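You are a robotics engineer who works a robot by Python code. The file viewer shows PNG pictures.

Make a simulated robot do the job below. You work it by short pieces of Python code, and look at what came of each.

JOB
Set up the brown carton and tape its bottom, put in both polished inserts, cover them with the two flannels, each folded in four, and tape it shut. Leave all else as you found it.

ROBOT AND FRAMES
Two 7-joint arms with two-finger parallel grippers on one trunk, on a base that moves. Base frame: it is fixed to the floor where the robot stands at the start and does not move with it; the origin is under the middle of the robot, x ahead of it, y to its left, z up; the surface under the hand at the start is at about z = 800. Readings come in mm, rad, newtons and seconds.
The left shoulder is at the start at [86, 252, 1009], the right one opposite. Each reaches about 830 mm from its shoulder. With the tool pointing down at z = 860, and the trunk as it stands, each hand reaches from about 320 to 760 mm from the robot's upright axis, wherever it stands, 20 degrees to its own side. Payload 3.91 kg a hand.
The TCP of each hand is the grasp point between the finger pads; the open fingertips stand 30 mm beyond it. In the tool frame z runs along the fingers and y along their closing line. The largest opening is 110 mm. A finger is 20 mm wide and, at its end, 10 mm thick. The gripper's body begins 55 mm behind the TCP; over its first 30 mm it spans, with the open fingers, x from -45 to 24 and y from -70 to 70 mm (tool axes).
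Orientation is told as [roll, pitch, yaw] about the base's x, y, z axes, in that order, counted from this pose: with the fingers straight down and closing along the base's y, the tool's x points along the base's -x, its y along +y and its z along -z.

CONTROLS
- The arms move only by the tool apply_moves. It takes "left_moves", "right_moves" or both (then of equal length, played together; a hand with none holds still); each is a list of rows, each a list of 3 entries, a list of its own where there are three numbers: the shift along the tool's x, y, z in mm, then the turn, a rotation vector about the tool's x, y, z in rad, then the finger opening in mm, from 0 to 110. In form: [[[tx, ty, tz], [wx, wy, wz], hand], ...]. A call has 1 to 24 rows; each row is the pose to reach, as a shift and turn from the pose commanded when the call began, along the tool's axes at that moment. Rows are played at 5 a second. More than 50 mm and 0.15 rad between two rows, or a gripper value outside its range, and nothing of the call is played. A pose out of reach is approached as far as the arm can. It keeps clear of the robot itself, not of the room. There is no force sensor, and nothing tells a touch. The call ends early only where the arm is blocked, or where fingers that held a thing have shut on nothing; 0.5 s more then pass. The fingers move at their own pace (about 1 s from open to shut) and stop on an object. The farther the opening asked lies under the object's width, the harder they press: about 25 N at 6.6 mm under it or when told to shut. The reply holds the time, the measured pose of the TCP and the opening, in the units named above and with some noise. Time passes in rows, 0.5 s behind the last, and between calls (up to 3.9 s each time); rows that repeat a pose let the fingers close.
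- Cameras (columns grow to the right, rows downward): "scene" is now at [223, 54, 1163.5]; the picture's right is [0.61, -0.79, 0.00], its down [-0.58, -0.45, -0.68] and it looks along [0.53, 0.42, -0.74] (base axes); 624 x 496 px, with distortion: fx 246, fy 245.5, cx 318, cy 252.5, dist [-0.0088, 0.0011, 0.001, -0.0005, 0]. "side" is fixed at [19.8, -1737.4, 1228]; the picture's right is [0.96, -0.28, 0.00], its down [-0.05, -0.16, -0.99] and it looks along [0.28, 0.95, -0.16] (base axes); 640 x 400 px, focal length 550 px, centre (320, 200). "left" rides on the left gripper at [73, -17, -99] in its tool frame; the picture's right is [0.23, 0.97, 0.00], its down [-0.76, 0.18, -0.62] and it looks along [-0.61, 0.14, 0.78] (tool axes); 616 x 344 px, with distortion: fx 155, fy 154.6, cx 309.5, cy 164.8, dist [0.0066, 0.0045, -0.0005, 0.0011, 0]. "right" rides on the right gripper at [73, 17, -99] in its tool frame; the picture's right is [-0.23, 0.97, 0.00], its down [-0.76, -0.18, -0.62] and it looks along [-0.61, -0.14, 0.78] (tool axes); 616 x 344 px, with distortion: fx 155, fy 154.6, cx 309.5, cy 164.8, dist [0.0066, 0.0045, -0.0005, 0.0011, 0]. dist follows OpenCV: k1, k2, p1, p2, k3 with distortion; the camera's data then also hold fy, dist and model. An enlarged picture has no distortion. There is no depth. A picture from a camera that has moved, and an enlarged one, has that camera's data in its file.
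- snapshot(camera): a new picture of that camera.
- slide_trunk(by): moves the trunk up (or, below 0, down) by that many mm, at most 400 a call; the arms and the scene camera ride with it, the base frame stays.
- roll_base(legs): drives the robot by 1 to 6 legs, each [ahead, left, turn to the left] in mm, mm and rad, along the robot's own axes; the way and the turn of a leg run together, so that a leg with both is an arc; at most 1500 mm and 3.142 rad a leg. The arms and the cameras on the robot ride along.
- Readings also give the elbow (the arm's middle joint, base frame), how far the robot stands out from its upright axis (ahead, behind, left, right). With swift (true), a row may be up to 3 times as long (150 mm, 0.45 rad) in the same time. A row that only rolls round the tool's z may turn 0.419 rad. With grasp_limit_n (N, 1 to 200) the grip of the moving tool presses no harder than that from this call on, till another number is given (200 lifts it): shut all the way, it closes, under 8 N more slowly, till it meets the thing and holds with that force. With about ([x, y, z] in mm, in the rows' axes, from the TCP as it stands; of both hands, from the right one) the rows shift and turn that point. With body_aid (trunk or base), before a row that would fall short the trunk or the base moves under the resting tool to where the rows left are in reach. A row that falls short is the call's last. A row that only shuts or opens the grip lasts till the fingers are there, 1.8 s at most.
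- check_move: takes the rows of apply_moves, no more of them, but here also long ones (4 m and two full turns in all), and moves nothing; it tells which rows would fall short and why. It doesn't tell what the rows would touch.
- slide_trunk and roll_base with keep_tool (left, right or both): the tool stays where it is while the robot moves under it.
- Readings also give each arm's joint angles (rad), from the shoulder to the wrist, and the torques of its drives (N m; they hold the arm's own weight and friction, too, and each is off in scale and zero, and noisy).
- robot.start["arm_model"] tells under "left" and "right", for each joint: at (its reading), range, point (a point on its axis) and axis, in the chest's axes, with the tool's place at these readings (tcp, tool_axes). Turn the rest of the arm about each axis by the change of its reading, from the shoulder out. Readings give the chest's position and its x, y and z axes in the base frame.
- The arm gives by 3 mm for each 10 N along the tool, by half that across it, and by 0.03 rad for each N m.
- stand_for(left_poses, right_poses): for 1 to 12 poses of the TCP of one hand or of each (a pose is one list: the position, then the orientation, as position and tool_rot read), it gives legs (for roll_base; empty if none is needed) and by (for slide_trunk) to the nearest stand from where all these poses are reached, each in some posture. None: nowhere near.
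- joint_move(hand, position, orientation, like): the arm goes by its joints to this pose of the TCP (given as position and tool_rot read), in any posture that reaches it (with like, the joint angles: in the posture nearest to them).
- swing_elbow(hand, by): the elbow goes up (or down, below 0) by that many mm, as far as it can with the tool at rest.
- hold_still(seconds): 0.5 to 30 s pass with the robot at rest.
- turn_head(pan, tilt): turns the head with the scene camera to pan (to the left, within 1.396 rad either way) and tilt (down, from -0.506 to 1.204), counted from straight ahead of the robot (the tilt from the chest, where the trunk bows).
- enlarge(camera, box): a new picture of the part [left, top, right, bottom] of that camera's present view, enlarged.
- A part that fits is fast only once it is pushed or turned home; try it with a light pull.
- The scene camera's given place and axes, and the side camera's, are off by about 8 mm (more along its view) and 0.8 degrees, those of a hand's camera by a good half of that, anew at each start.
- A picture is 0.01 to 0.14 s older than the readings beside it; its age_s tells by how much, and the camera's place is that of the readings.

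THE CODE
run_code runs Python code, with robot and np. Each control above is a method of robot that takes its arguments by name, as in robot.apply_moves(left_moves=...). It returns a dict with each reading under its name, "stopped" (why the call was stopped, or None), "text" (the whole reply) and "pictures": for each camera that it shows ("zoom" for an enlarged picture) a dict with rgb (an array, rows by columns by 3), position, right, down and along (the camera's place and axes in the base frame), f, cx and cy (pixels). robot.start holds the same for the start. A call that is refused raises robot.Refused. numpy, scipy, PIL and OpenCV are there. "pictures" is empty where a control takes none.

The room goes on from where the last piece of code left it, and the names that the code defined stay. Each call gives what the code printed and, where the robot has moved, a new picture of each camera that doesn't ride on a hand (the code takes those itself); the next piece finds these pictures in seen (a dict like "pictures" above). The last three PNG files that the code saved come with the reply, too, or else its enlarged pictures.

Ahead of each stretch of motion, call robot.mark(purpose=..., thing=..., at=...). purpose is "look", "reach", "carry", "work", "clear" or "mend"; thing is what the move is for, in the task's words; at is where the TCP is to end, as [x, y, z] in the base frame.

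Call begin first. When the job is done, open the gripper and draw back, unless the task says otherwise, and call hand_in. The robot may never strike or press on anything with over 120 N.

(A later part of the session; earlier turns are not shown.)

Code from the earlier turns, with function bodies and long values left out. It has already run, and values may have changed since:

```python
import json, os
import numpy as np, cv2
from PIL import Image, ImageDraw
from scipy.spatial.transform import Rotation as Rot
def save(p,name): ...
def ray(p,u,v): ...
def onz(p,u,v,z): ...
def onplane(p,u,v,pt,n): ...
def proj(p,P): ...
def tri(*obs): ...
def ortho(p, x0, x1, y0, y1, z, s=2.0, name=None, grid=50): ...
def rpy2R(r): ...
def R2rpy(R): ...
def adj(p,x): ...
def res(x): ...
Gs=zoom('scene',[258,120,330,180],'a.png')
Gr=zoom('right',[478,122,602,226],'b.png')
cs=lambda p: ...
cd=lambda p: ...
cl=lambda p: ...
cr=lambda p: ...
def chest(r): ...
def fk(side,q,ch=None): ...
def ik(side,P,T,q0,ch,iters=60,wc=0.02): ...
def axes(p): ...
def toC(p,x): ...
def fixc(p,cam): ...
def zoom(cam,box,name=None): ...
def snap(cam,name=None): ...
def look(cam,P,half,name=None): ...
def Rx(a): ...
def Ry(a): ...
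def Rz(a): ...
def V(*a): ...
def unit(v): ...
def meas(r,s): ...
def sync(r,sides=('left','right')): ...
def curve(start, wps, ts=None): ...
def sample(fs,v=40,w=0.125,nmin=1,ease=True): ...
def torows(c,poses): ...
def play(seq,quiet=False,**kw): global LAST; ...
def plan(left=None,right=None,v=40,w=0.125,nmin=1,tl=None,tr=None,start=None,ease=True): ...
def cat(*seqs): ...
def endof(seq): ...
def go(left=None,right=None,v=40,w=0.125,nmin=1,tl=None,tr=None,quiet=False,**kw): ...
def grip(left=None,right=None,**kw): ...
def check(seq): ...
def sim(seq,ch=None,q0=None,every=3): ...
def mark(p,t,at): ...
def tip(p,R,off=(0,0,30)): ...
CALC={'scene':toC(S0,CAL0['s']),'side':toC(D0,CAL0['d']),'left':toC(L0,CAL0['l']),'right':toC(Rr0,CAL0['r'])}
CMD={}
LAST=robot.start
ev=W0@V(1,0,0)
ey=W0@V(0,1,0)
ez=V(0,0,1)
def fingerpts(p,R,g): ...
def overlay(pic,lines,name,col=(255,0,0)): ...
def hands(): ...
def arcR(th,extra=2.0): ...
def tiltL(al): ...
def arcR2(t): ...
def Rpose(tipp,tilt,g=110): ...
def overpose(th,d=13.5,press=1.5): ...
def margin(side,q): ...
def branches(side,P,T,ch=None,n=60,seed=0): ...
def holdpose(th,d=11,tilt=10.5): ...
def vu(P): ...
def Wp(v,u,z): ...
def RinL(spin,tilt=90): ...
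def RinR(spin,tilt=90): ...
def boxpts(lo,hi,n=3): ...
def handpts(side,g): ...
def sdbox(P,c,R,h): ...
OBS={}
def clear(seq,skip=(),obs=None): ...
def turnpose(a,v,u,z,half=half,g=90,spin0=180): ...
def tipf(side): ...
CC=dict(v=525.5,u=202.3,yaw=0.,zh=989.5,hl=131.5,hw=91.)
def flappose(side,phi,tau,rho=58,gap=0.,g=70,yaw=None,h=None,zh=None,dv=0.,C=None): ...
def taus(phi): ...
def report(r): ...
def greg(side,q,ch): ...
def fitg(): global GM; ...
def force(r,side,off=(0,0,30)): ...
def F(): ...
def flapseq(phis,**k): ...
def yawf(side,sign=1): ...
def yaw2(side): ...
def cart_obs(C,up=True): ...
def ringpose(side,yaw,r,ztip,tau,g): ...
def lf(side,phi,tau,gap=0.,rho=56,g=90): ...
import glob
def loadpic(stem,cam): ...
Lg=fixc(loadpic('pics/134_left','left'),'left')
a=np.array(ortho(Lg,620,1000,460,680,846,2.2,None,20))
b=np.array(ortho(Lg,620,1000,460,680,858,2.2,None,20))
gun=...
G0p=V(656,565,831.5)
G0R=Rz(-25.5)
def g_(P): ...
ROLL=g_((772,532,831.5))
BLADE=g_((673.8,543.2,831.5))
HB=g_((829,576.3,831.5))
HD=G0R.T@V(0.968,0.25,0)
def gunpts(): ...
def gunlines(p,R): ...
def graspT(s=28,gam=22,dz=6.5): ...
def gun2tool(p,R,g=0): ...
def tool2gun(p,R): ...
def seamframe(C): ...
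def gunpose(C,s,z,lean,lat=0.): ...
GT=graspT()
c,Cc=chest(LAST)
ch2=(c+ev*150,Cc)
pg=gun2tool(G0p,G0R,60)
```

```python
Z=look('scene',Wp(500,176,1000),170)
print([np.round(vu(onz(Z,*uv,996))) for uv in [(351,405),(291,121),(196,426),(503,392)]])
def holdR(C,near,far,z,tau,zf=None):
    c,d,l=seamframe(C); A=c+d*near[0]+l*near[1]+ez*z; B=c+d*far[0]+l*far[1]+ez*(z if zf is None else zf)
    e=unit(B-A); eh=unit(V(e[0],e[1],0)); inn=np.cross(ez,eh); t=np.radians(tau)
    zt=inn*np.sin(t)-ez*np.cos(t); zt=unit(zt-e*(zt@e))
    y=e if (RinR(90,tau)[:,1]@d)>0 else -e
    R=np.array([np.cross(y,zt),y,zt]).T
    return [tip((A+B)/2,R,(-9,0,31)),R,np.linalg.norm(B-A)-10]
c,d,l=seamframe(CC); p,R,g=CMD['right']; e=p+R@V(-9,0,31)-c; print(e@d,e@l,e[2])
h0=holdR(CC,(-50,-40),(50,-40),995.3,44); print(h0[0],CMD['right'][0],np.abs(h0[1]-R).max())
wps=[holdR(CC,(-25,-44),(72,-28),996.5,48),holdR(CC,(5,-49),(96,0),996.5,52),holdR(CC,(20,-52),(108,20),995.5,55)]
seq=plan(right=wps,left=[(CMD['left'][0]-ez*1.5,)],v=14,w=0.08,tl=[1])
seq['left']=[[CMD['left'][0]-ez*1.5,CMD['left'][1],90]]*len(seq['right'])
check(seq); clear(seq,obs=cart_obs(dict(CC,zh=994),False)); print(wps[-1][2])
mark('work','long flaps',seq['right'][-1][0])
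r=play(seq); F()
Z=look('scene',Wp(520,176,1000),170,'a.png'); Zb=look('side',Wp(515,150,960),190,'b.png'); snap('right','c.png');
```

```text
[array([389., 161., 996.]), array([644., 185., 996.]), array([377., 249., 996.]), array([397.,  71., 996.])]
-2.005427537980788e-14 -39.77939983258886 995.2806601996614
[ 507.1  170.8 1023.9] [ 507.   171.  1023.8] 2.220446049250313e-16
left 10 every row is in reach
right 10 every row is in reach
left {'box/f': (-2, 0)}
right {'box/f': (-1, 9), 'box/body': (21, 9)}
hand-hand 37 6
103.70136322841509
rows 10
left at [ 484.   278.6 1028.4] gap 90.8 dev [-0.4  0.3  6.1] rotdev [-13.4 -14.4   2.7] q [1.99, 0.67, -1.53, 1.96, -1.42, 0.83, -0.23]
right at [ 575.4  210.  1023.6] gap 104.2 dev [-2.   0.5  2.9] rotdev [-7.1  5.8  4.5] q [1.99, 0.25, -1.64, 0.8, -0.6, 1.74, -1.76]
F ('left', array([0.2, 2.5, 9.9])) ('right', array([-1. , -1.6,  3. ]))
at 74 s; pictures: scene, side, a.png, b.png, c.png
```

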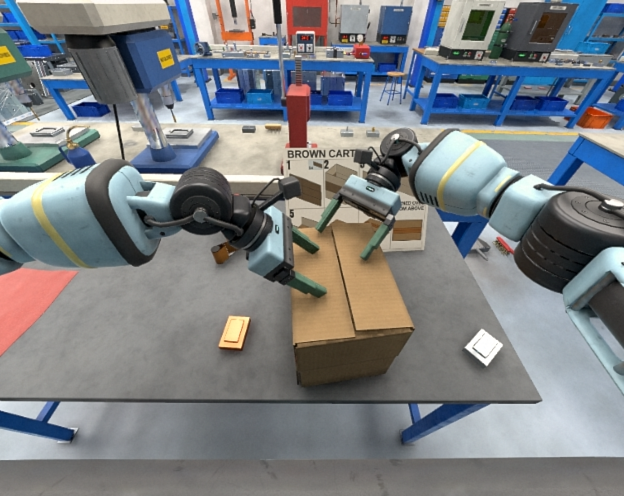

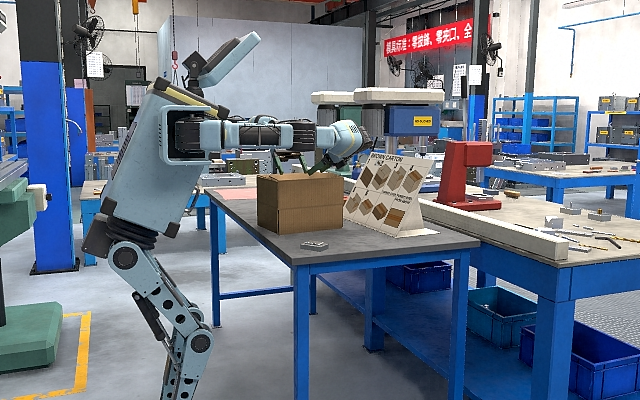

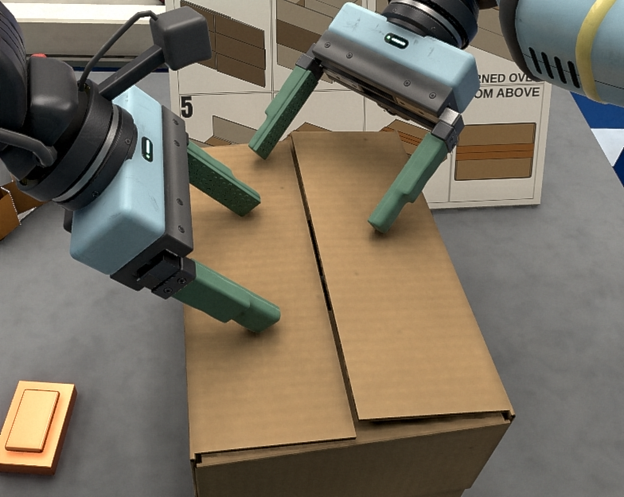

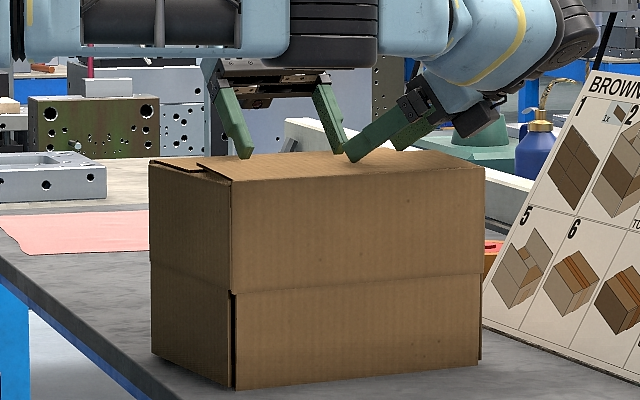

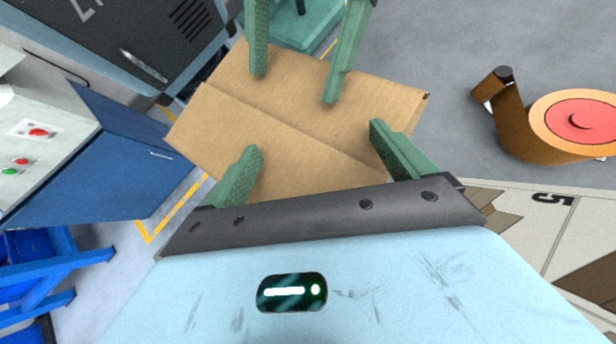

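```python
D=look('side',Wp(150,200,900),400,'a.png')
GT=graspT(28,15)
c0,Cc=chest(LAST)
path=[(-144,945,10),(-144,1008,10),(-70,1008,10),(0,1008,10),(70,1008,10),(144,1008,10),(144,945,10),(144,945,-20)]
for dv,du in[(175,0),(175,130),(100,0),(50,0),(20,0)]:
    ch2=(c0+ev*dv+ey*du,Cc); q=np.array([2.0,0.8,-1.6,2.0,0.0,0.6,-1.3]); print('stand',dv,du)
    for s,z,ln in path:
        pt=gun2tool(*gunpose(CC,s,z,ln)); q,e,er,pts=ik('left',pt[0],pt[1],q,ch2,wc=0.0)
        print('  ',s,z,ln,'%.0f %.2f'%(e,er),np.round(q,2).tolist(),np.round(vu(pts[3])))
```

```text
stand 175 0
   -144 945 10 96 0.45 [0.71, 0.18, -0.67, 2.0, -1.09, 0.73, -0.52] [384. 509. 844.]
   -144 1008 10 108 0.51 [1.07, 0.24, -0.72, 2.0, -1.12, 0.7, -0.16] [485. 526. 905.]
   -70 1008 10 73 0.34 [1.22, 0.4, -0.78, 2.0, -1.14, 0.55, -0.01] [510. 579. 949.]
   0 1008 10 0 0.00 [1.22, 0.53, -0.79, 2.26, -2.13, 0.45, 1.03] [499. 618. 962.]
   70 1008 10 0 0.00 [1.47, 0.63, -1.0, 2.01, -1.62, 0.21, 0.65] [ 526.  642. 1025.]
   144 1008 10 0 0.00 [1.43, 0.48, -0.84, 1.72, -1.18, 0.42, 0.11] [ 541.  601. 1007.]
   144 945 10 0 0.00 [1.26, 0.43, -0.78, 1.68, -1.12, 0.47, -0.11] [517. 588. 962.]
   144 945 -20 0 0.00 [1.2, 0.49, -0.75, 1.99, -1.28, 0.42, -0.38] [500. 604. 952.]
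stand 175 130
   -144 945 10 0 0.00 [1.1, 0.14, -1.28, 2.34, -0.09, -0.69, -1.51] [486. 615. 899.]
   -144 1008 10 0 0.00 [1.26, 0.05, -1.2, 2.38, 0.05, -0.87, -1.49] [525. 586. 937.]
   -70 1008 10 0 0.00 [1.35, 0.17, -1.12, 2.23, 0.21, -0.65, -1.5] [545. 626. 964.]
   0 1008 10 0 0.00 [1.46, 0.25, -1.12, 2.04, 0.36, -0.43, -1.52] [562. 652. 997.]
   70 1008 10 0 0.00 [1.61, 0.29, -1.2, 1.82, 0.51, -0.21, -1.55] [ 579.  667. 1040.]
   144 1008 10 0 0.00 [1.81, 0.3, -1.39, 1.53, 0.66, 0.07, -1.52] [ 595.  666. 1099.]
   144 945 10 0 0.00 [1.68, 0.28, -1.39, 1.5, 0.6, 0.14, -1.59] [ 585.  663. 1057.]
   144 945 -20 0 0.00 [1.58, 0.31, -1.25, 1.8, 0.36, -0.01, -1.94] [ 573.  671. 1029.]
stand 100 0
   -144 945 10 0 0.00 [1.19, 0.64, -1.09, 2.42, 0.22, -0.34, -1.47] [401. 645. 960.]
   -144 1008 10 0 0.00 [1.38, 0.62, -1.05, 2.46, 0.33, -0.47, -1.38] [ 439.  639. 1001.]
   -70 1008 10 0 0.00 [1.52, 0.67, -1.13, 2.23, 0.47, -0.23, -1.42] [ 449.  654. 1039.]
   0 1008 10 0 0.00 [1.71, 0.68, -1.3, 1.98, 0.58, 0.0, -1.44] [ 465.  654. 1083.]
   70 1008 10 0 0.00 [1.9, 0.63, -1.51, 1.7, 0.64, 0.24, -1.38] [ 484.  638. 1128.]
   144 1008 10 0 0.00 [2.02, 0.49, -1.69, 1.34, 0.62, 0.49, -1.24] [ 505.  599. 1158.]
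   144 945 10 0 0.00 [1.89, 0.48, -1.67, 1.3, 0.6, 0.54, -1.34] [ 505.  594. 1119.]
   144 945 -20 0 0.00 [1.79, 0.62, -1.46, 1.68, 0.49, 0.39, -1.84] [ 481.  635. 1098.]
stand 50 0
   -144 945 10 0 0.00 [1.31, 0.66, -1.14, 2.26, 0.24, -0.21, -1.4] [372. 648. 987.]
   -144 1008 10 0 0.00 [1.5, 0.65, -1.12, 2.3, 0.36, -0.31, -1.34] [ 400.  648. 1030.]
   -70 1008 10 0 0.00 [1.66, 0.67, -1.25, 2.05, 0.47, -0.07, -1.36] [ 413.  651. 1070.]
   0 1008 10 0 0.00 [1.83, 0.63, -1.42, 1.78, 0.53, 0.16, -1.33] [ 431.  640. 1110.]
   70 1008 10 0 0.00 [1.96, 0.53, -1.59, 1.46, 0.54, 0.39, -1.24] [ 450.  610. 1142.]
   144 1008 10 0 0.00 [2.02, 0.35, -1.71, 1.02, 0.51, 0.65, -1.09] [ 471.  554. 1158.]
   144 945 10 0 0.00 [1.91, 0.33, -1.69, 0.97, 0.5, 0.7, -1.18] [ 471.  548. 1120.]
   144 945 -20 0 0.00 [1.84, 0.52, -1.5, 1.44, 0.42, 0.52, -1.72] [ 448.  608. 1109.]
stand 20 0
   -144 945 10 0 0.00 [1.38, 0.65, -1.18, 2.16, 0.28, -0.13, -1.4] [ 354.  647. 1001.]
   -144 1008 10 0 0.00 [1.56, 0.65, -1.17, 2.2, 0.38, -0.22, -1.33] [ 377.  648. 1046.]
   -70 1008 10 0 0.00 [1.73, 0.65, -1.32, 1.94, 0.48, 0.02, -1.33] [ 392.  645. 1086.]
   0 1008 10 0 0.00 [1.89, 0.59, -1.49, 1.65, 0.52, 0.25, -1.28] [ 410.  627. 1123.]
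   70 1008 10 0 0.00 [1.99, 0.46, -1.63, 1.3, 0.51, 0.48, -1.17] [ 429.  589. 1149.]
   144 1008 10 0 0.00 [2.02, 0.23, -1.74, 0.75, 0.47, 0.79, -1.0] [ 449.  514. 1156.]
   144 945 10 0 0.00 [1.91, 0.2, -1.72, 0.68, 0.47, 0.85, -1.08] [ 448.  503. 1119.]
   144 945 -20 0 0.00 [1.87, 0.46, -1.53, 1.28, 0.41, 0.62, -1.68] [ 428.  587. 1116.]
at 74 s; pictures: a.png
```

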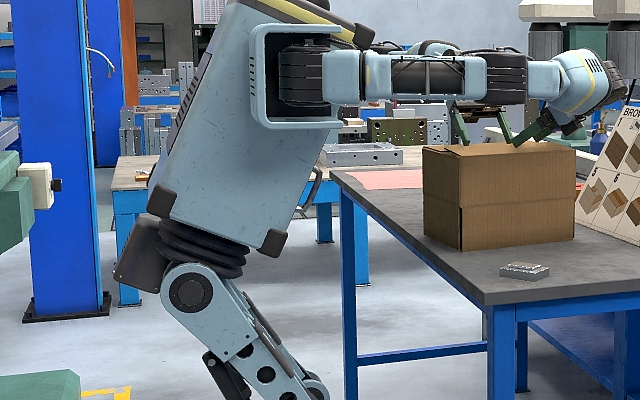

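```python
print('trunk handle',vu(onplane(D,321,175,Wp(0,217,0),ey)))
pg=gun2tool(G0p,G0R,60); PRE=[pg[0]-pg[1][:,2]*95,pg[1],60]
print(vu(pg[0]),vu(PRE[0]))
pre0=[PRE[0]-ev*175+ez*45,PRE[1],60]
sL=plan(left=[(CMD['left'][0]+ez*35+ey*25,CMD['left'][1],85),(Wp(590,400,1050),Rot.from_matrix(CMD['left'][1]).as_matrix() if False else Rot.from_rotvec(0.55*Rot.from_matrix(PRE[1]@CMD['left'][1].T).as_rotvec()).as_matrix()@CMD['left'][1],70),pre0],v=42,w=0.135)
n=len(sL['left'])
hA=holdR(CC,(20,-52),(108,20),992.5,55,zf=994.5); hB=holdR(CC,(16,-54.5),(109,21.5),992.5,55,zf=994.5); print(hB[2]); hB[2]=110
sL['right']=[hA]*4+[hB]*(n-4)
check(sL); o=dict(OBS); o.update(cart_obs(dict(CC,zh=994),False)); clear(sL,obs=o)
mark('reach','tape dispenser',pre0[0])
r=play(sL); F()
Z=look('scene',Wp(520,176,1000),170,'a.png'); Zb=look('side',Wp(515,150,960),190,'b.png'); snap('left','c.png');
```

```text
trunk handle [154.7 217.  949.4]
[908.9 497.  838. ] [884.7 493.2 929.8]
110.12077255828815
left 15 every row is in reach
right 15 every row is in reach
left {'box/f': (19, 0)}
right {'box/f': (-4, 0), 'box/body': (19, 0)}
hand-hand 49 0
rows 15
left at [658.3 559.6 975.4] gap 61.8 dev [ 0.2 -0.5  0.6] rotdev [ 0.6 -2.1 -0.1] q [2.12, 0.6, -1.78, 1.2, -1.61, 1.28, 0.78]
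right at [ 575.   208.7 1023.6] gap 110.0 dev [-0.8  0.3  5. ] rotdev [4.4 9.5 1.5] q [1.99, 0.27, -1.63, 0.82, -0.59, 1.72, -1.77]
F ('left', array([ 0.9,  0.2, -1.7])) ('right', array([-0.1, -1. ,  6.9]))
at 78 s; pictures: scene, side, a.png, b.png, c.png
```

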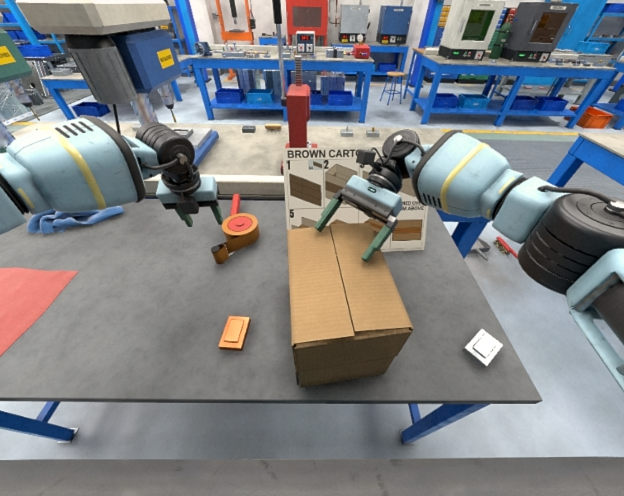

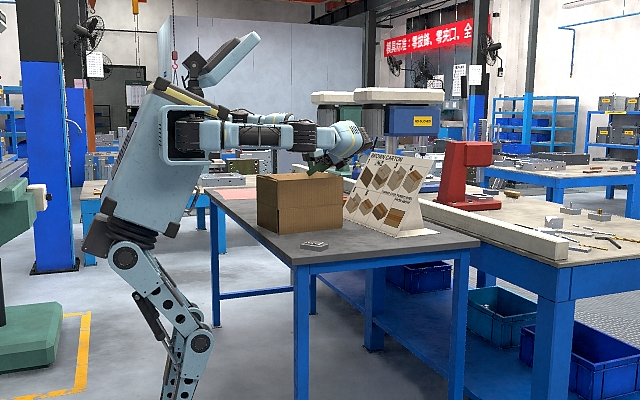

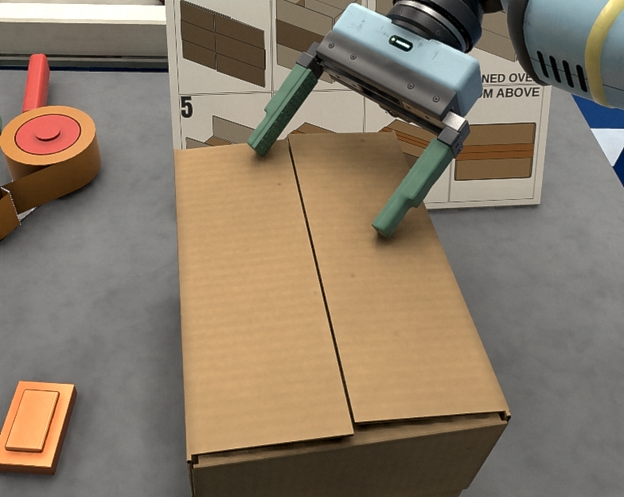

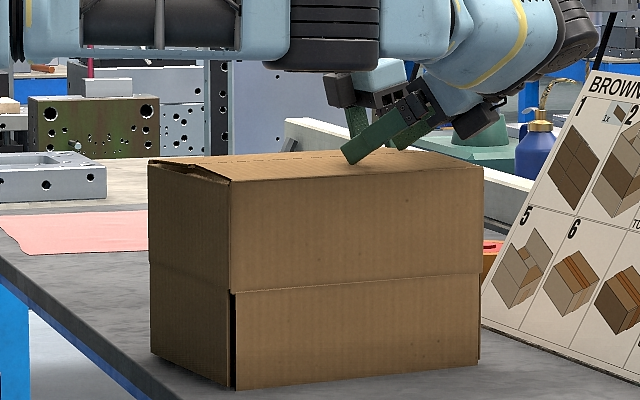

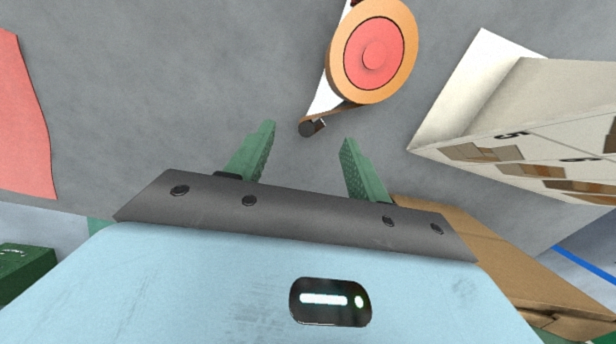

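```python
Zg=look('left',V(690,555,840),45,'a.png'); overlay(look('left',V(730,550,840),110),gunlines(G0p,G0R),'b.png')
cn=[vu(onz(Z,*uv,994)) for uv in [(189,462),(511,415),(174,150),(396,132)]]; print(np.array(cn))
print([vu(onz(Z,*uv,1000)) for uv in [(354,434),(355,423),(288,139),(290,134)]])
```

```text
[[373.9 251.8 994. ]
 [401.6  70.1 994. ]
 [632.6 281.8 994. ]
 [657.9  96.9 994. ]]
[array([ 387.1,  162.1, 1000. ]), array([ 393.5,  160.8, 1000. ]), array([ 640.3,  189. , 1000. ]), array([ 646.8,  187.1, 1000. ])]
at 78 s; pictures: a.png, b.png
```

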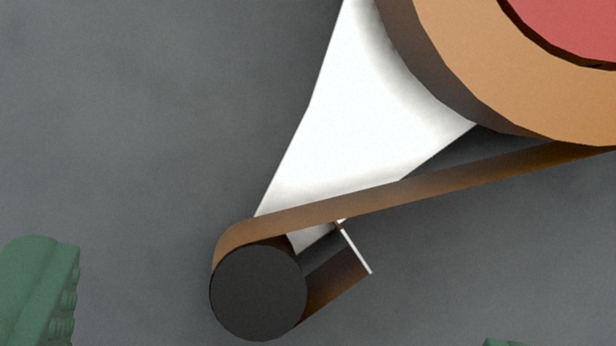

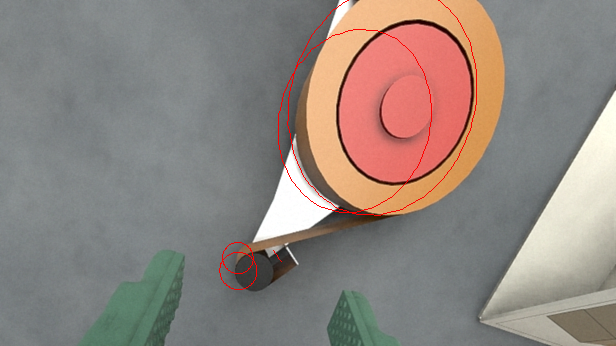

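```python
HOLD=[CMD['right'][0].copy(),CMD['right'][1].copy(),110]
mark('reach','tape dispenser',PRE[0])
r=robot.roll_base(legs=[[170,0,0]],keep_tool='right'); print(r['text'][-420:])
sync(r,['left']); report(r); F()
Z=look('scene',Wp(520,176,1000),170,'a.png'); Zg=snap('left','b.png'); overlay(look('left',V(830,570,840),110),gunlines(G0p,G0R),'c.png')
```

```text
1.812, -0.623, 1.243, -1.452]
right_joint torques: [15.47, -1.27, 5.82, 1.36, -0.9, -0.07, 0.04]
right_elbow: [568.1, -167.1, 1154.9]
trunk travel left (down, up): [-417.0, 97.0]
robot x, y, heading: [185.4, 231.8, 0.107]
stands out: [730.0, 280.0, 490.0, 500.0]
chest position: [229.6, 238.7, 1163.8]
chest axes: [[0.9015, 0.0919, -0.4228], [-0.1014, 0.9948, 0.0], [0.4207, 0.0429, 0.9062]]
head pan, tilt: [0.0, 0.801]
left at [827.2 578.4 974.7] gap 61.8 dev [0. 0. 0.] rotdev [0. 0. 0.] q [2.13, 0.6, -1.78, 1.2, -1.61, 1.28, 0.78]
right at [ 576.   210.4 1022.5] gap 110.0 dev [0.2 2.  3.9] rotdev [ 1.1 10.8  4.4] q [2.01, 0.68, -1.66, 1.81, -0.62, 1.24, -1.45]
F ('left', array([ 0.7, -0.1, -2. ])) ('right', array([ 1.4, -2.6,  9.6]))
at 82 s; pictures: scene, side, a.png, b.png, c.png
```

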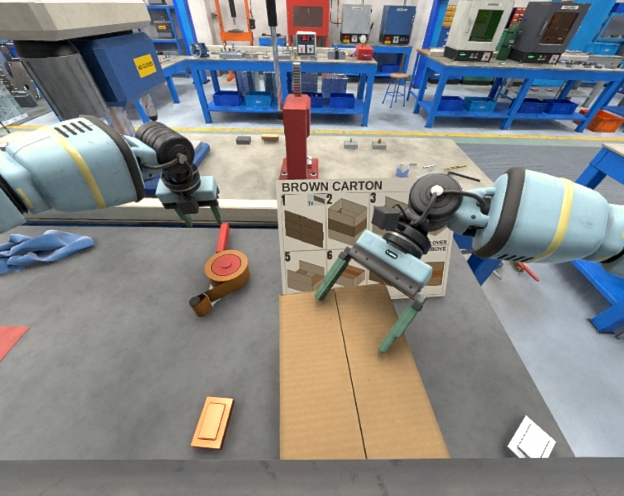

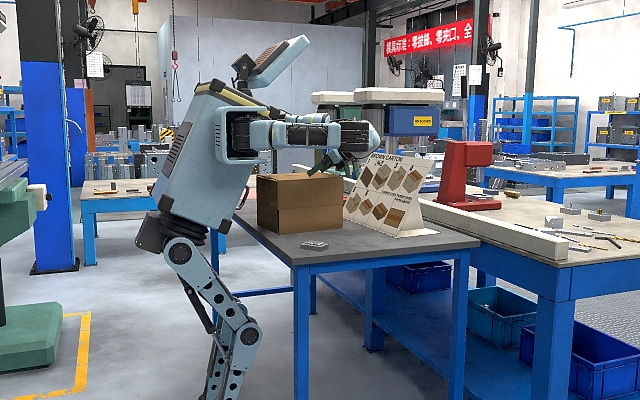

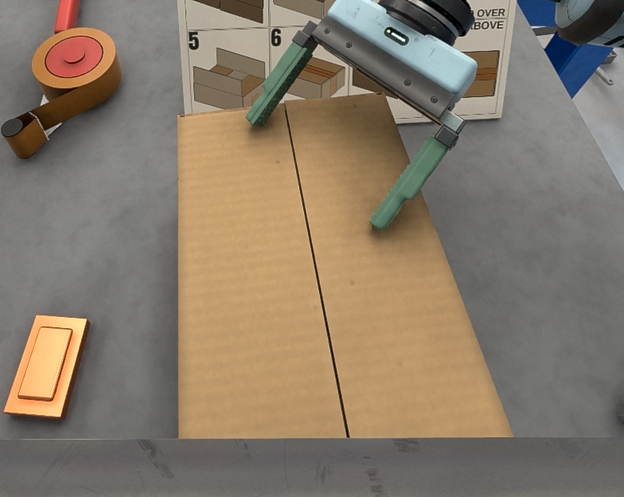

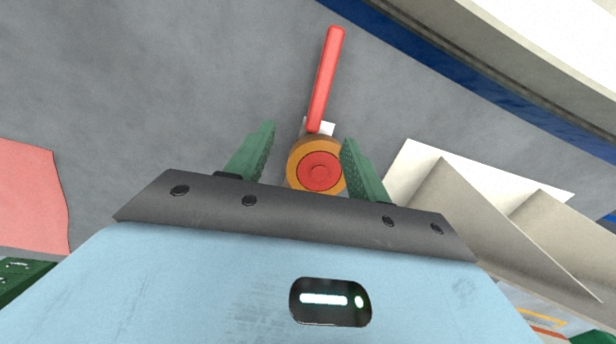

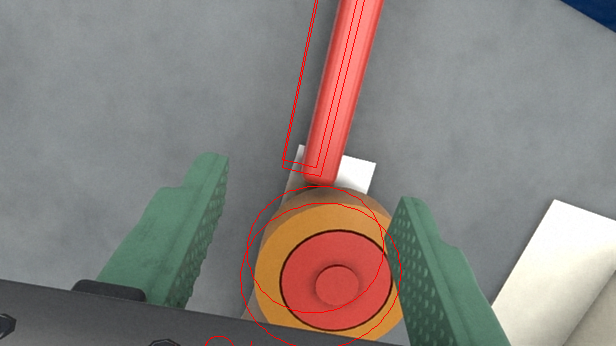

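```python
Zg=look('left',V(860,575,840),105); Zs=look('scene',V(790,560,840),140,'b.png')
a=np.array(ortho(Zg,700,980,470,640,846,3,None,20)); b=np.array(ortho(Zs,700,980,470,640,846,3,None,20))
Image.fromarray(np.hstack([a,b])).save('a.png'); save(Zg,'c.png')
```

```text
at 82 s; pictures: b.png, a.png, c.png
```

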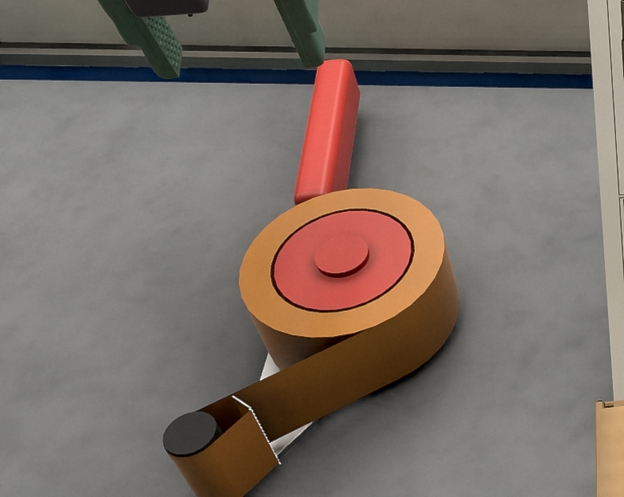

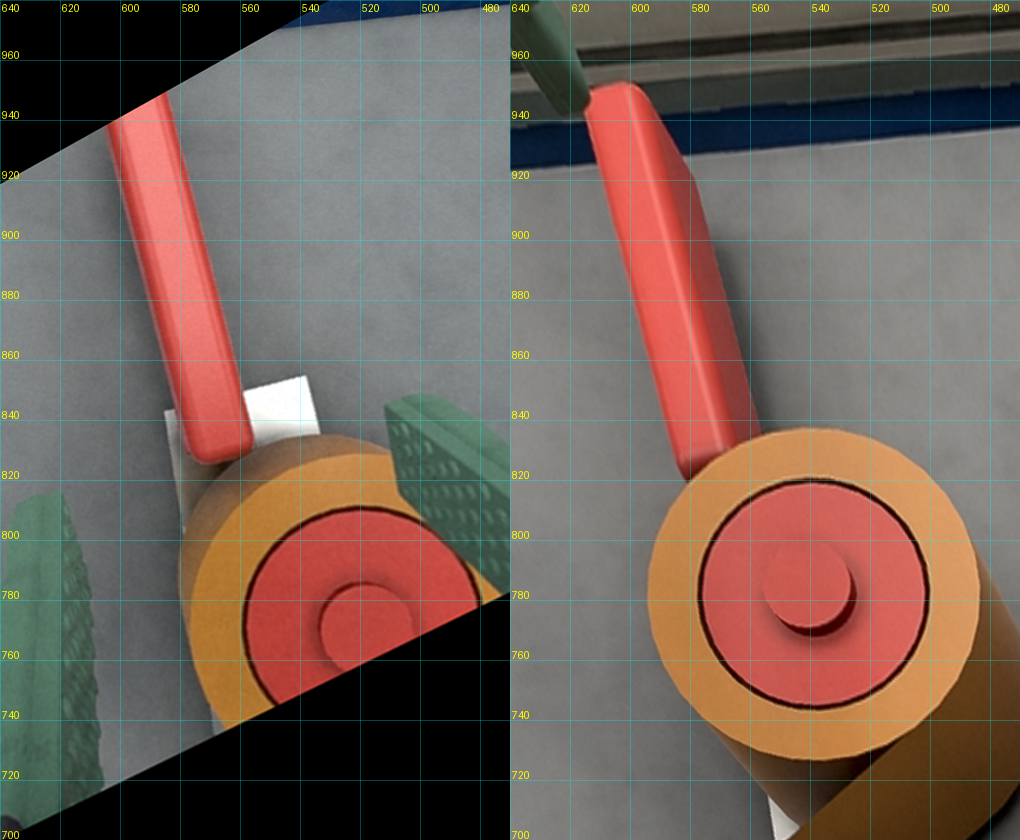

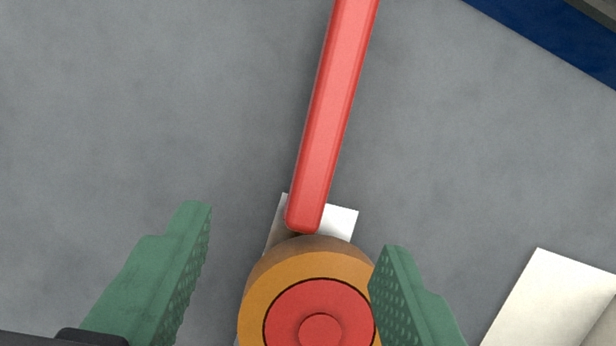

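```python
overlay(look('scene',CMD['left'][0]-ez*15,60),hands(),'a.png')
Zf=zoom('left',[215,105,395,205]); overlay(Zf,hands()[:6],'b.png')
raw=dict(Zf); raw.update(Zf['raw']); overlay(raw,hands()[:6],'c.png')
print(CALC['left'][:3],CALC['left'][3:]*1000, CALC['right'][:3],CALC['right'][3:]*1000)
```

```text
[-1.5  3.8  4.6] [ 3.4 13.4 -9. ] [ 1.  -0.1  1. ] [ 0.8 -1.4 -8. ]
at 82 s; pictures: a.png, b.png, c.png
```

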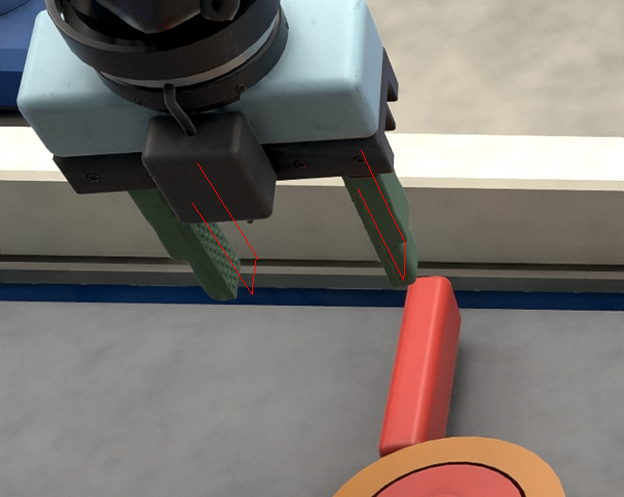

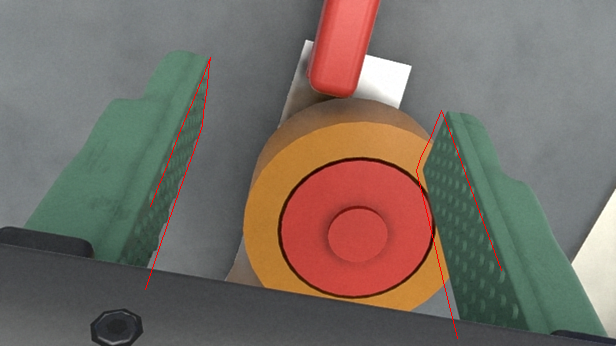

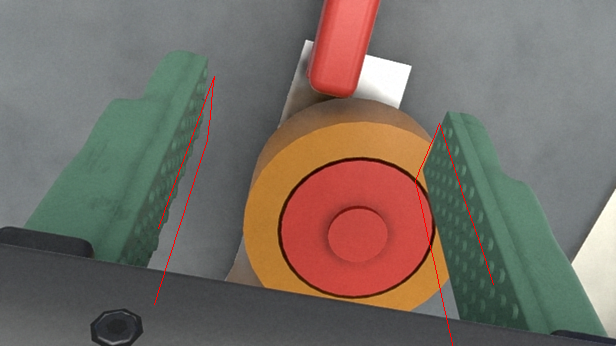

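```python
ro=onz(Zs,190,433,859); hub=onz(Zs,342,234,857)
import itertools
rim=[onz(Zs,*uv,857) for uv in [(239,277),(444,243),(372,188),(310,337)]]
def circ(P):
    P=np.array(P)[:,:2]; A=np.c_[2*P,np.ones(len(P))]; x=np.linalg.lstsq(A,(P**2).sum(1),rcond=None)[0]; return x[:2],np.sqrt(x[2]+x[:2]@x[:2])
rc,rr=circ(rim); bt=onz(Zs,251,409,858); print(ro,rc,rr,bt)
hb=V(821,575.5,0); hd=V(np.cos(np.radians(13.4)),np.sin(np.radians(13.4)),0)
G1R=Rz(-26.5); f=lambda P:(G1R.T@(V(P[0],P[1],0)-V(ro[0],ro[1],0)))
print(f(rc),f(bt),f(hb),G1R.T@hd)
ROLL=f(rc); BLADE=f(bt); HB=f(hb)+G1R.T@hd*3; HD=G1R.T@hd
GHOME=(V(ro[0],ro[1],831.5),G1R)      # in the scene camera's frame
GLR=Rz(-26.3); GL=(V(826.5,566.7,831.5)-GLR@HB,GLR)   # as the left arm reckons it
print(GL[0])
GT=graspT(29,15,8.5)
pg=gun2tool(*GL,50)
overlay(look('left',V(830,570,840),110),gunlines(*GL),'a.png')
seq=plan(left=[(pg[0]-pg[1][:,2]*55,pg[1],54),(pg[0]-pg[1][:,2]*10,pg[1],50)],v=32)
check(seq)
mark('reach','tape dispenser',pg[0])
r=play(seq); F()
overlay(look('left',pg[0],55),gunlines(*GL)+hands()[:6],'b.png'); look('scene',pg[0],70,'c.png');
```

```text
[655.7 563.8 859. ] [772.8 532.5] 54.06474021075114 [672.5 541.3 858. ]
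[118.9  24.2   0. ] [ 25.1 -12.7   0. ] [142.8  84.2   0. ] [0.8 0.6 0. ]
[658.3 553.7 831.5]
left 6 every row is in reach
rows 6
left at [850.8 574.3 850.6] gap 50.8 dev [-1.4  1.4  0.9] rotdev [ 0.  -0.2 -3.8] q [1.9, 0.46, -1.79, 0.93, -1.66, 1.09, 0.67]
right at [ 575.4  210.9 1025.1] gap 110.0 dev [-0.4  2.5  6.5] rotdev [ 5.  14.   6.8] q [2.01, 0.68, -1.65, 1.81, -0.62, 1.25, -1.45]
F ('left', array([ 1.3,  0.5, -3.4])) ('right', array([ 1.7, -2.2,  9.2]))
at 85 s; pictures: scene, side, a.png, b.png, c.png
```

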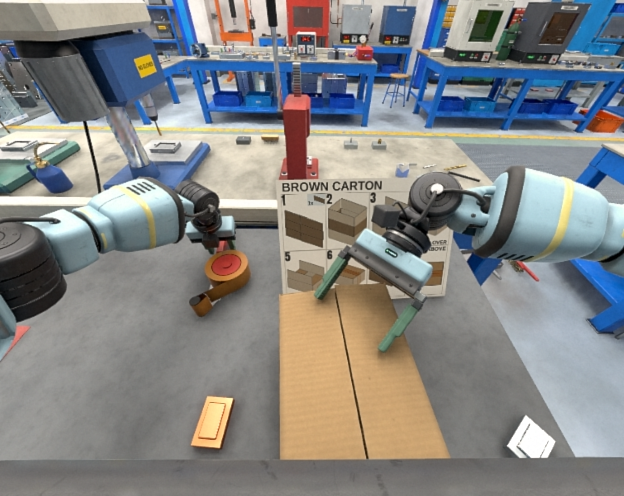

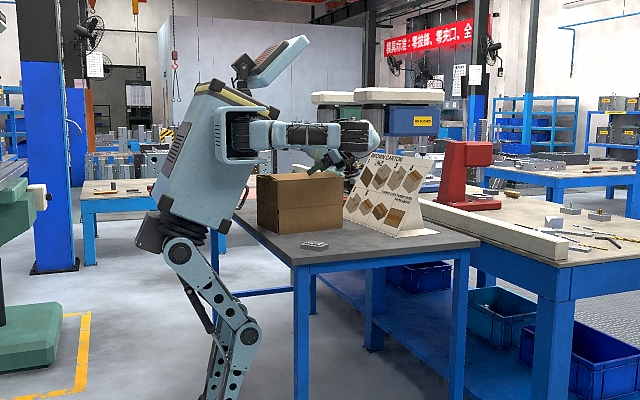

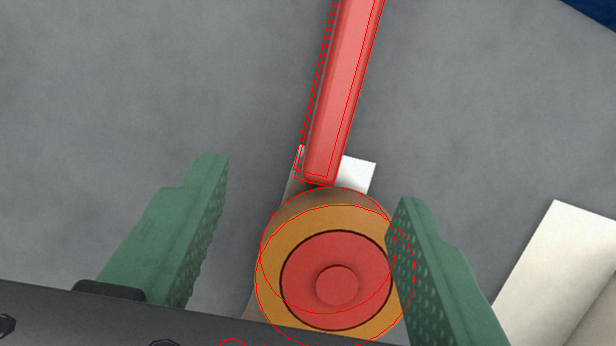

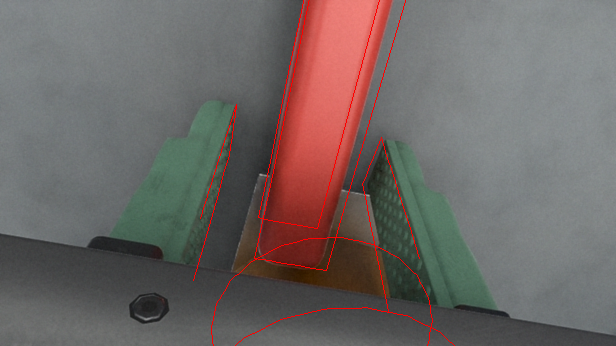

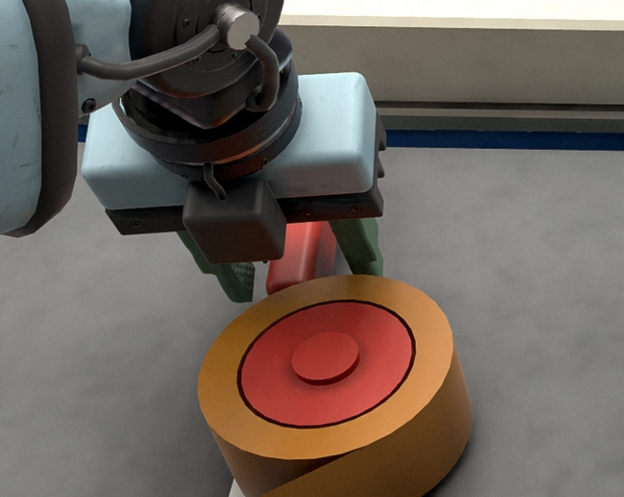

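```python
CMD['right'][0]=V(575,208.7,1022.3)
pgc=pg[0]+V(0.8,0,-0.5)
mark('reach','tape dispenser',pgc)
go(left=[(pgc,pg[1],40)],quiet=True)
r=grip(left=0); GRASP_P,GRASP_R=meas(r,'left')
Zg0=zoom('left',[215,60,395,200],'a.png')
mark('carry','tape dispenser',pgc+ez*50)
r=go(left=[(pgc+ez*50-ev*25,)],v=20); F()
Zg1=zoom('left',[215,60,395,200],'b.png'); look('scene',V(760,560,880),130,'c.png');
```

```text
rows 1
left at [854.2 574.9 840.7] gap 21.8 dev [-1.3  1.4  1.2] rotdev [-1.8 -0.6 -2.3] q [1.87, 0.44, -1.78, 0.88, -1.66, 1.07, 0.65]
right at [ 575.4  210.8 1025.2] gap 110.0 dev [0.4 2.1 2.9] rotdev [ 5.  14.   6.8] q [2.01, 0.68, -1.65, 1.81, -0.62, 1.25, -1.45]
rows 4
left at [829.9 573.  890.2] gap 22.0 dev [-0.7  1.9  0.7] rotdev [ 3.8 -7.5 -3.2] q [1.98, 0.56, -1.79, 1.15, -1.69, 1.15, 0.78]
right at [ 575.6  211.  1025.2] gap 110.0 dev [0.6 2.3 2.9] rotdev [ 5.  14.   6.8] q [2.01, 0.68, -1.65, 1.81, -0.62, 1.25, -1.45]
F ('left', array([ 2.5,  0.6, -6.1])) ('right', array([ 1.4, -2.6,  9.1]))
at 87 s; pictures: scene, side, a.png, b.png, c.png
```

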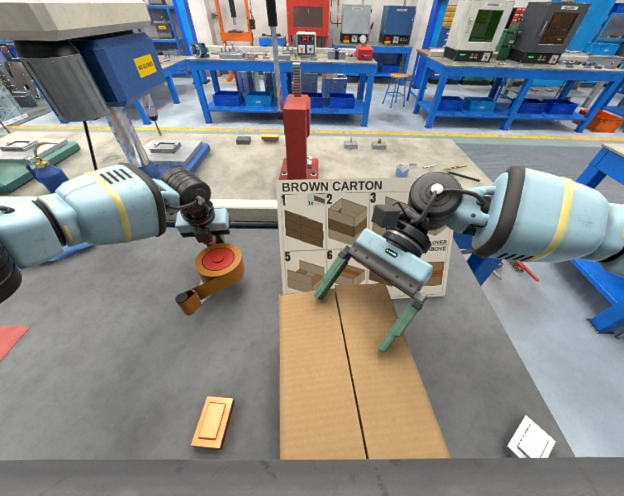

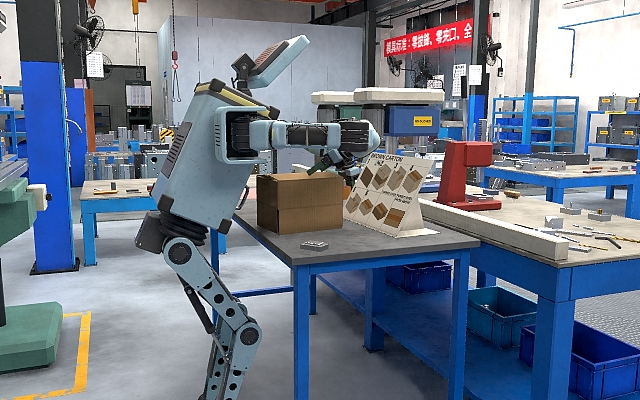

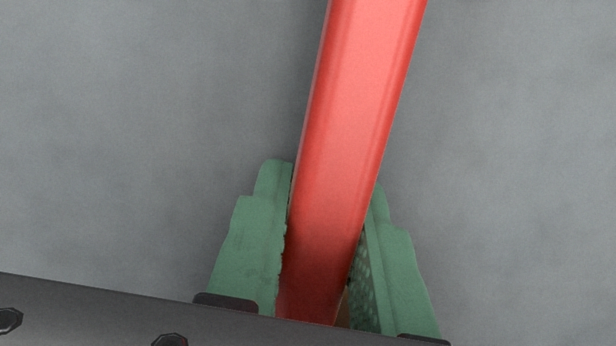

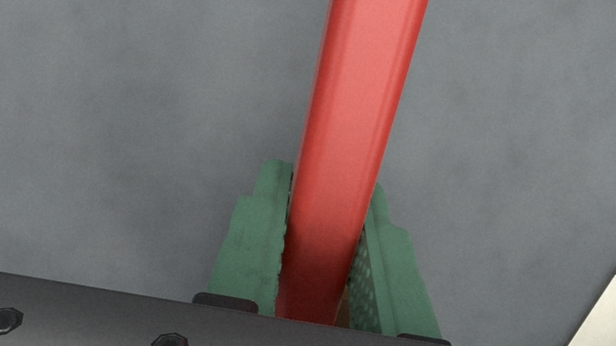

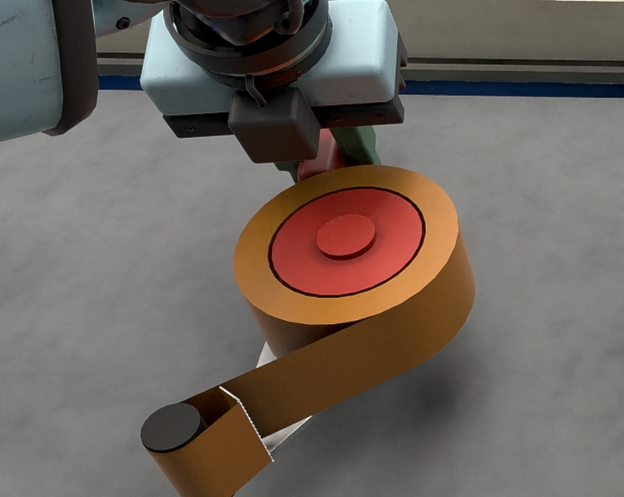

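```python
gp=GLR.T@(GRASP_P-GL[0]); print(gp,GT[0]); Lh=np.cross(V(0,0,1),HD); gp=gp-Lh*((gp-HB)@Lh); GT=(gp,GT[1])
def gunclear(P,obs):
    best={}
    for i,(p,R,g) in enumerate(P):
        pg_,Rg=tool2gun(p,R)
        for part,X in gunpts().items():
            for n,(c,Rb,h) in obs.items():
                d=sdbox(X@Rg.T+pg_,c,Rb,h).min(); k=n+'/'+part
                if k not in best or d<best[k][0]: best[k]=(round(float(d),1),i)
    print('gun',{k:v for k,v in best.items() if v[0]<35})
def gunhand(P,Q):
    from scipy.spatial import cKDTree
    m=[]
    for a,b in zip(P,Q):
        pg_,Rg=tool2gun(a[0],a[1]); A=np.concatenate(list(gunpts().values()))@Rg.T+pg_; B=np.concatenate(list(handpts('right',b[2]).values()))@b[1].T+b[0]
        m.append(round(cKDTree(A).query(B)[0].min()))
    print('gun-right hand',m)
def slerp(A,B,t): return Rot.from_rotvec(t*Rot.from_matrix(B@A.T).as_rotvec()).as_matrix()@A
OBS.pop('gun',None)
UP=gun2tool(*gunpose(CC,5,965,10,lat=175))
seq=plan(left=[(Wp(790,470,1010),slerp(CMD['left'][1],UP[1],0.35),0),UP],v=36,w=0.12)
o=dict(OBS); o.update(cart_obs(dict(CC,zh=994),False)); gunclear(seq['left'],o); clear(seq,obs=o); check(seq); sim(seq,every=4)
```

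```text
[166.3 105.8   9.2] [167.3 104.7   8.5]
gun {}
left {}
left 16 every row is in reach
left 0 p [820. 569. 905.] err 0 0.00 [1.98, 0.63, -1.74, 1.25, -1.69, 1.14, 0.79] elbow [ 488.  692. 1142.] wrist [ 766.  569. 1087.]
left 4 p [752. 549. 999.] err 0 0.00 [1.91, 1.0, -1.45, 1.73, -1.58, 0.98, 0.73] elbow [ 396.  775. 1139.] wrist [ 663.  621. 1151.]
left 8 p [ 684.  515. 1060.] err 0 0.00 [1.69, 1.23, -1.21, 2.01, -1.26, 0.67, 0.48] elbow [ 323.  808. 1123.] wrist [ 584.  646. 1153.]
left 12 p [ 624.  467. 1101.] err 0 0.00 [1.28, 1.3, -0.89, 2.2, -0.62, 0.38, -0.19] elbow [ 284.  814. 1096.] wrist [ 533.  633. 1117.]
left 15 p [ 592.  433. 1111.] err 0 0.00 [0.91, 1.16, -0.58, 2.27, -0.32, 0.38, -0.62] elbow [ 280.  797. 1035.] wrist [ 517.  605. 1080.]
at 87 s; pictures: scene, side
```

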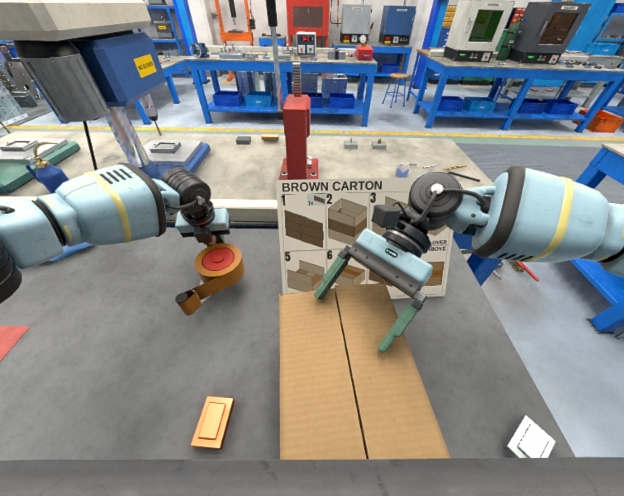

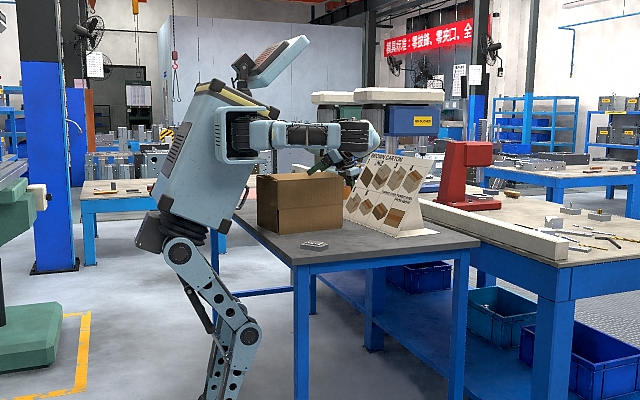

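```python
UP=gun2tool(*gunpose(CC,0,1015,10,lat=160))
seq=plan(left=[(Wp(790,465,1030),slerp(CMD['left'][1],UP[1],0.35),0),UP],v=36,w=0.12)
gunclear(seq['left'],o); check(seq)
mark('carry','tape dispenser',UP[0])
r=play(seq)
r=robot.roll_base(legs=[[-115,0,0]],keep_tool='right'); sync(r,['left']); report(r); F()
gp_,gR_=tool2gun(*meas(r,'left')); print(vu(gp_))
Zs=look('scene',gp_+ez*60,130); overlay(Zs,gunlines(gp_,gR_),'a.png'); Zb=look('side',gp_+ez*60,150); overlay(Zb,gunlines(gp_,gR_),'b.png'); overlay(snap('right'),gunlines(gp_,gR_),'c.png')
```

```text
gun {}
left 16 every row is in reach
rows 16
left at [ 589.4  418.5 1162.5] gap 22.0 dev [-0.7  1.   1. ] rotdev [-3.9  4.1  1. ] q [1.22, 1.22, -0.78, 2.33, -0.24, 0.27, -0.55]
right at [ 575.6  210.9 1025.1] gap 110.0 dev [0.6 2.2 2.8] rotdev [ 4.1 14.7  8.4] q [2.02, 0.68, -1.65, 1.81, -0.62, 1.25, -1.45]
left at [ 476.6  407.2 1162.3] gap 22.0 dev [0. 0. 0.] rotdev [0. 0. 0.] q [1.23, 1.22, -0.78, 2.32, -0.24, 0.27, -0.54]
right at [ 577.4  211.2 1025.9] gap 110.0 dev [2.4 2.5 3.6] rotdev [ 5.4 16.3  6.4] q [1.99, 0.45, -1.61, 1.23, -0.59, 1.54, -1.63]
F ('left', array([ 1. , -2.5, -2.2])) ('right', array([ 0.3, -1.5,  8.5]))
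[ 383.1  335.1 1016.4]
at 94 s; pictures: scene, side, a.png, b.png, c.png
```

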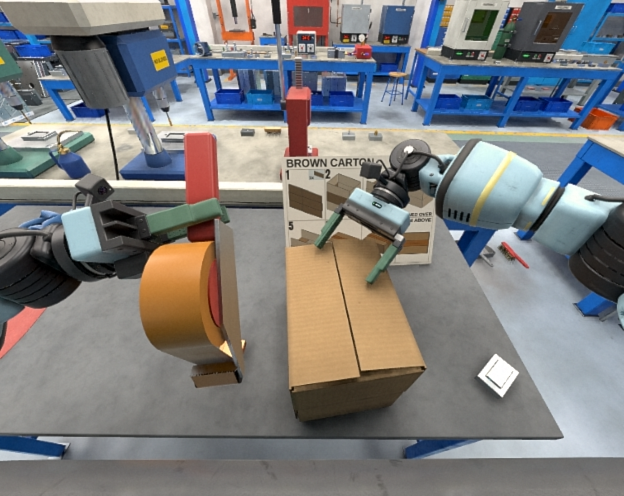

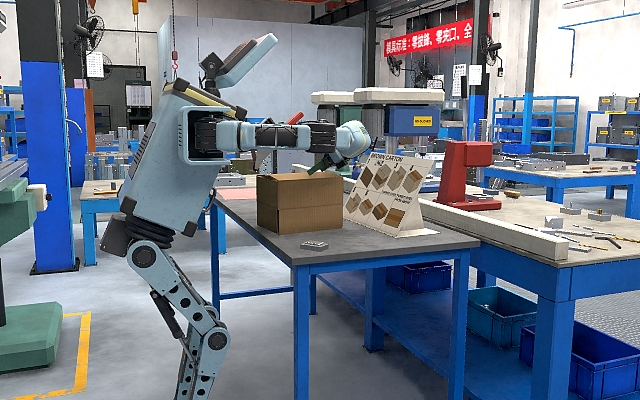

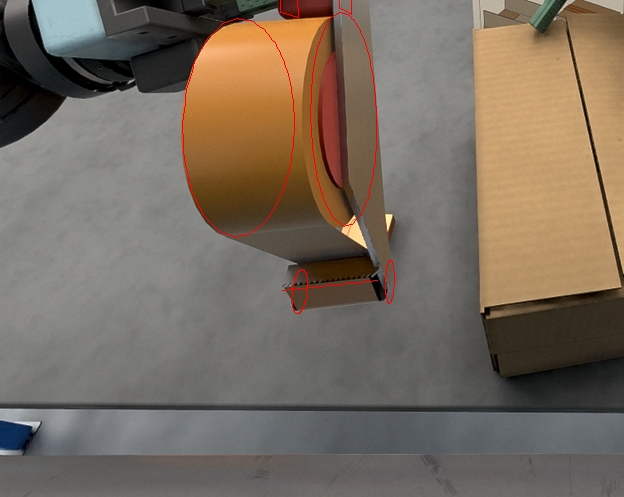

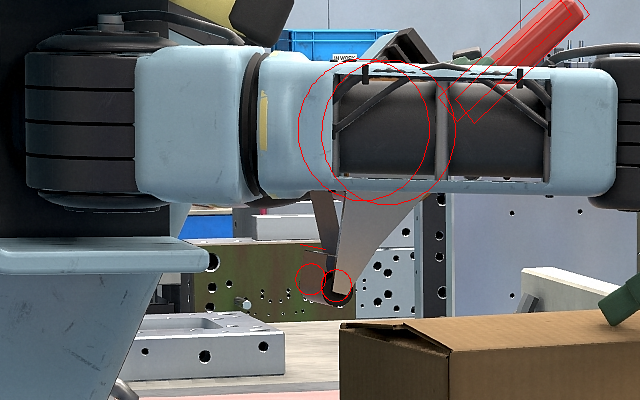

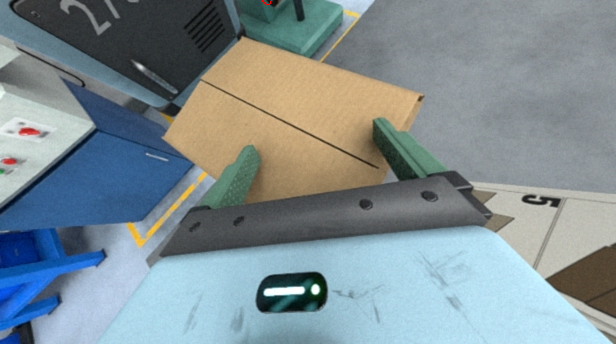

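```python
Zs=look('scene',Wp(385,255,1000),100,'a.png'); Zb=look('side',Wp(385,230,1000),60,'b.png'); Zc=look('side',Wp(515,150,940),160,'c.png')
```

```text
at 94 s; pictures: a.png, b.png, c.png
```

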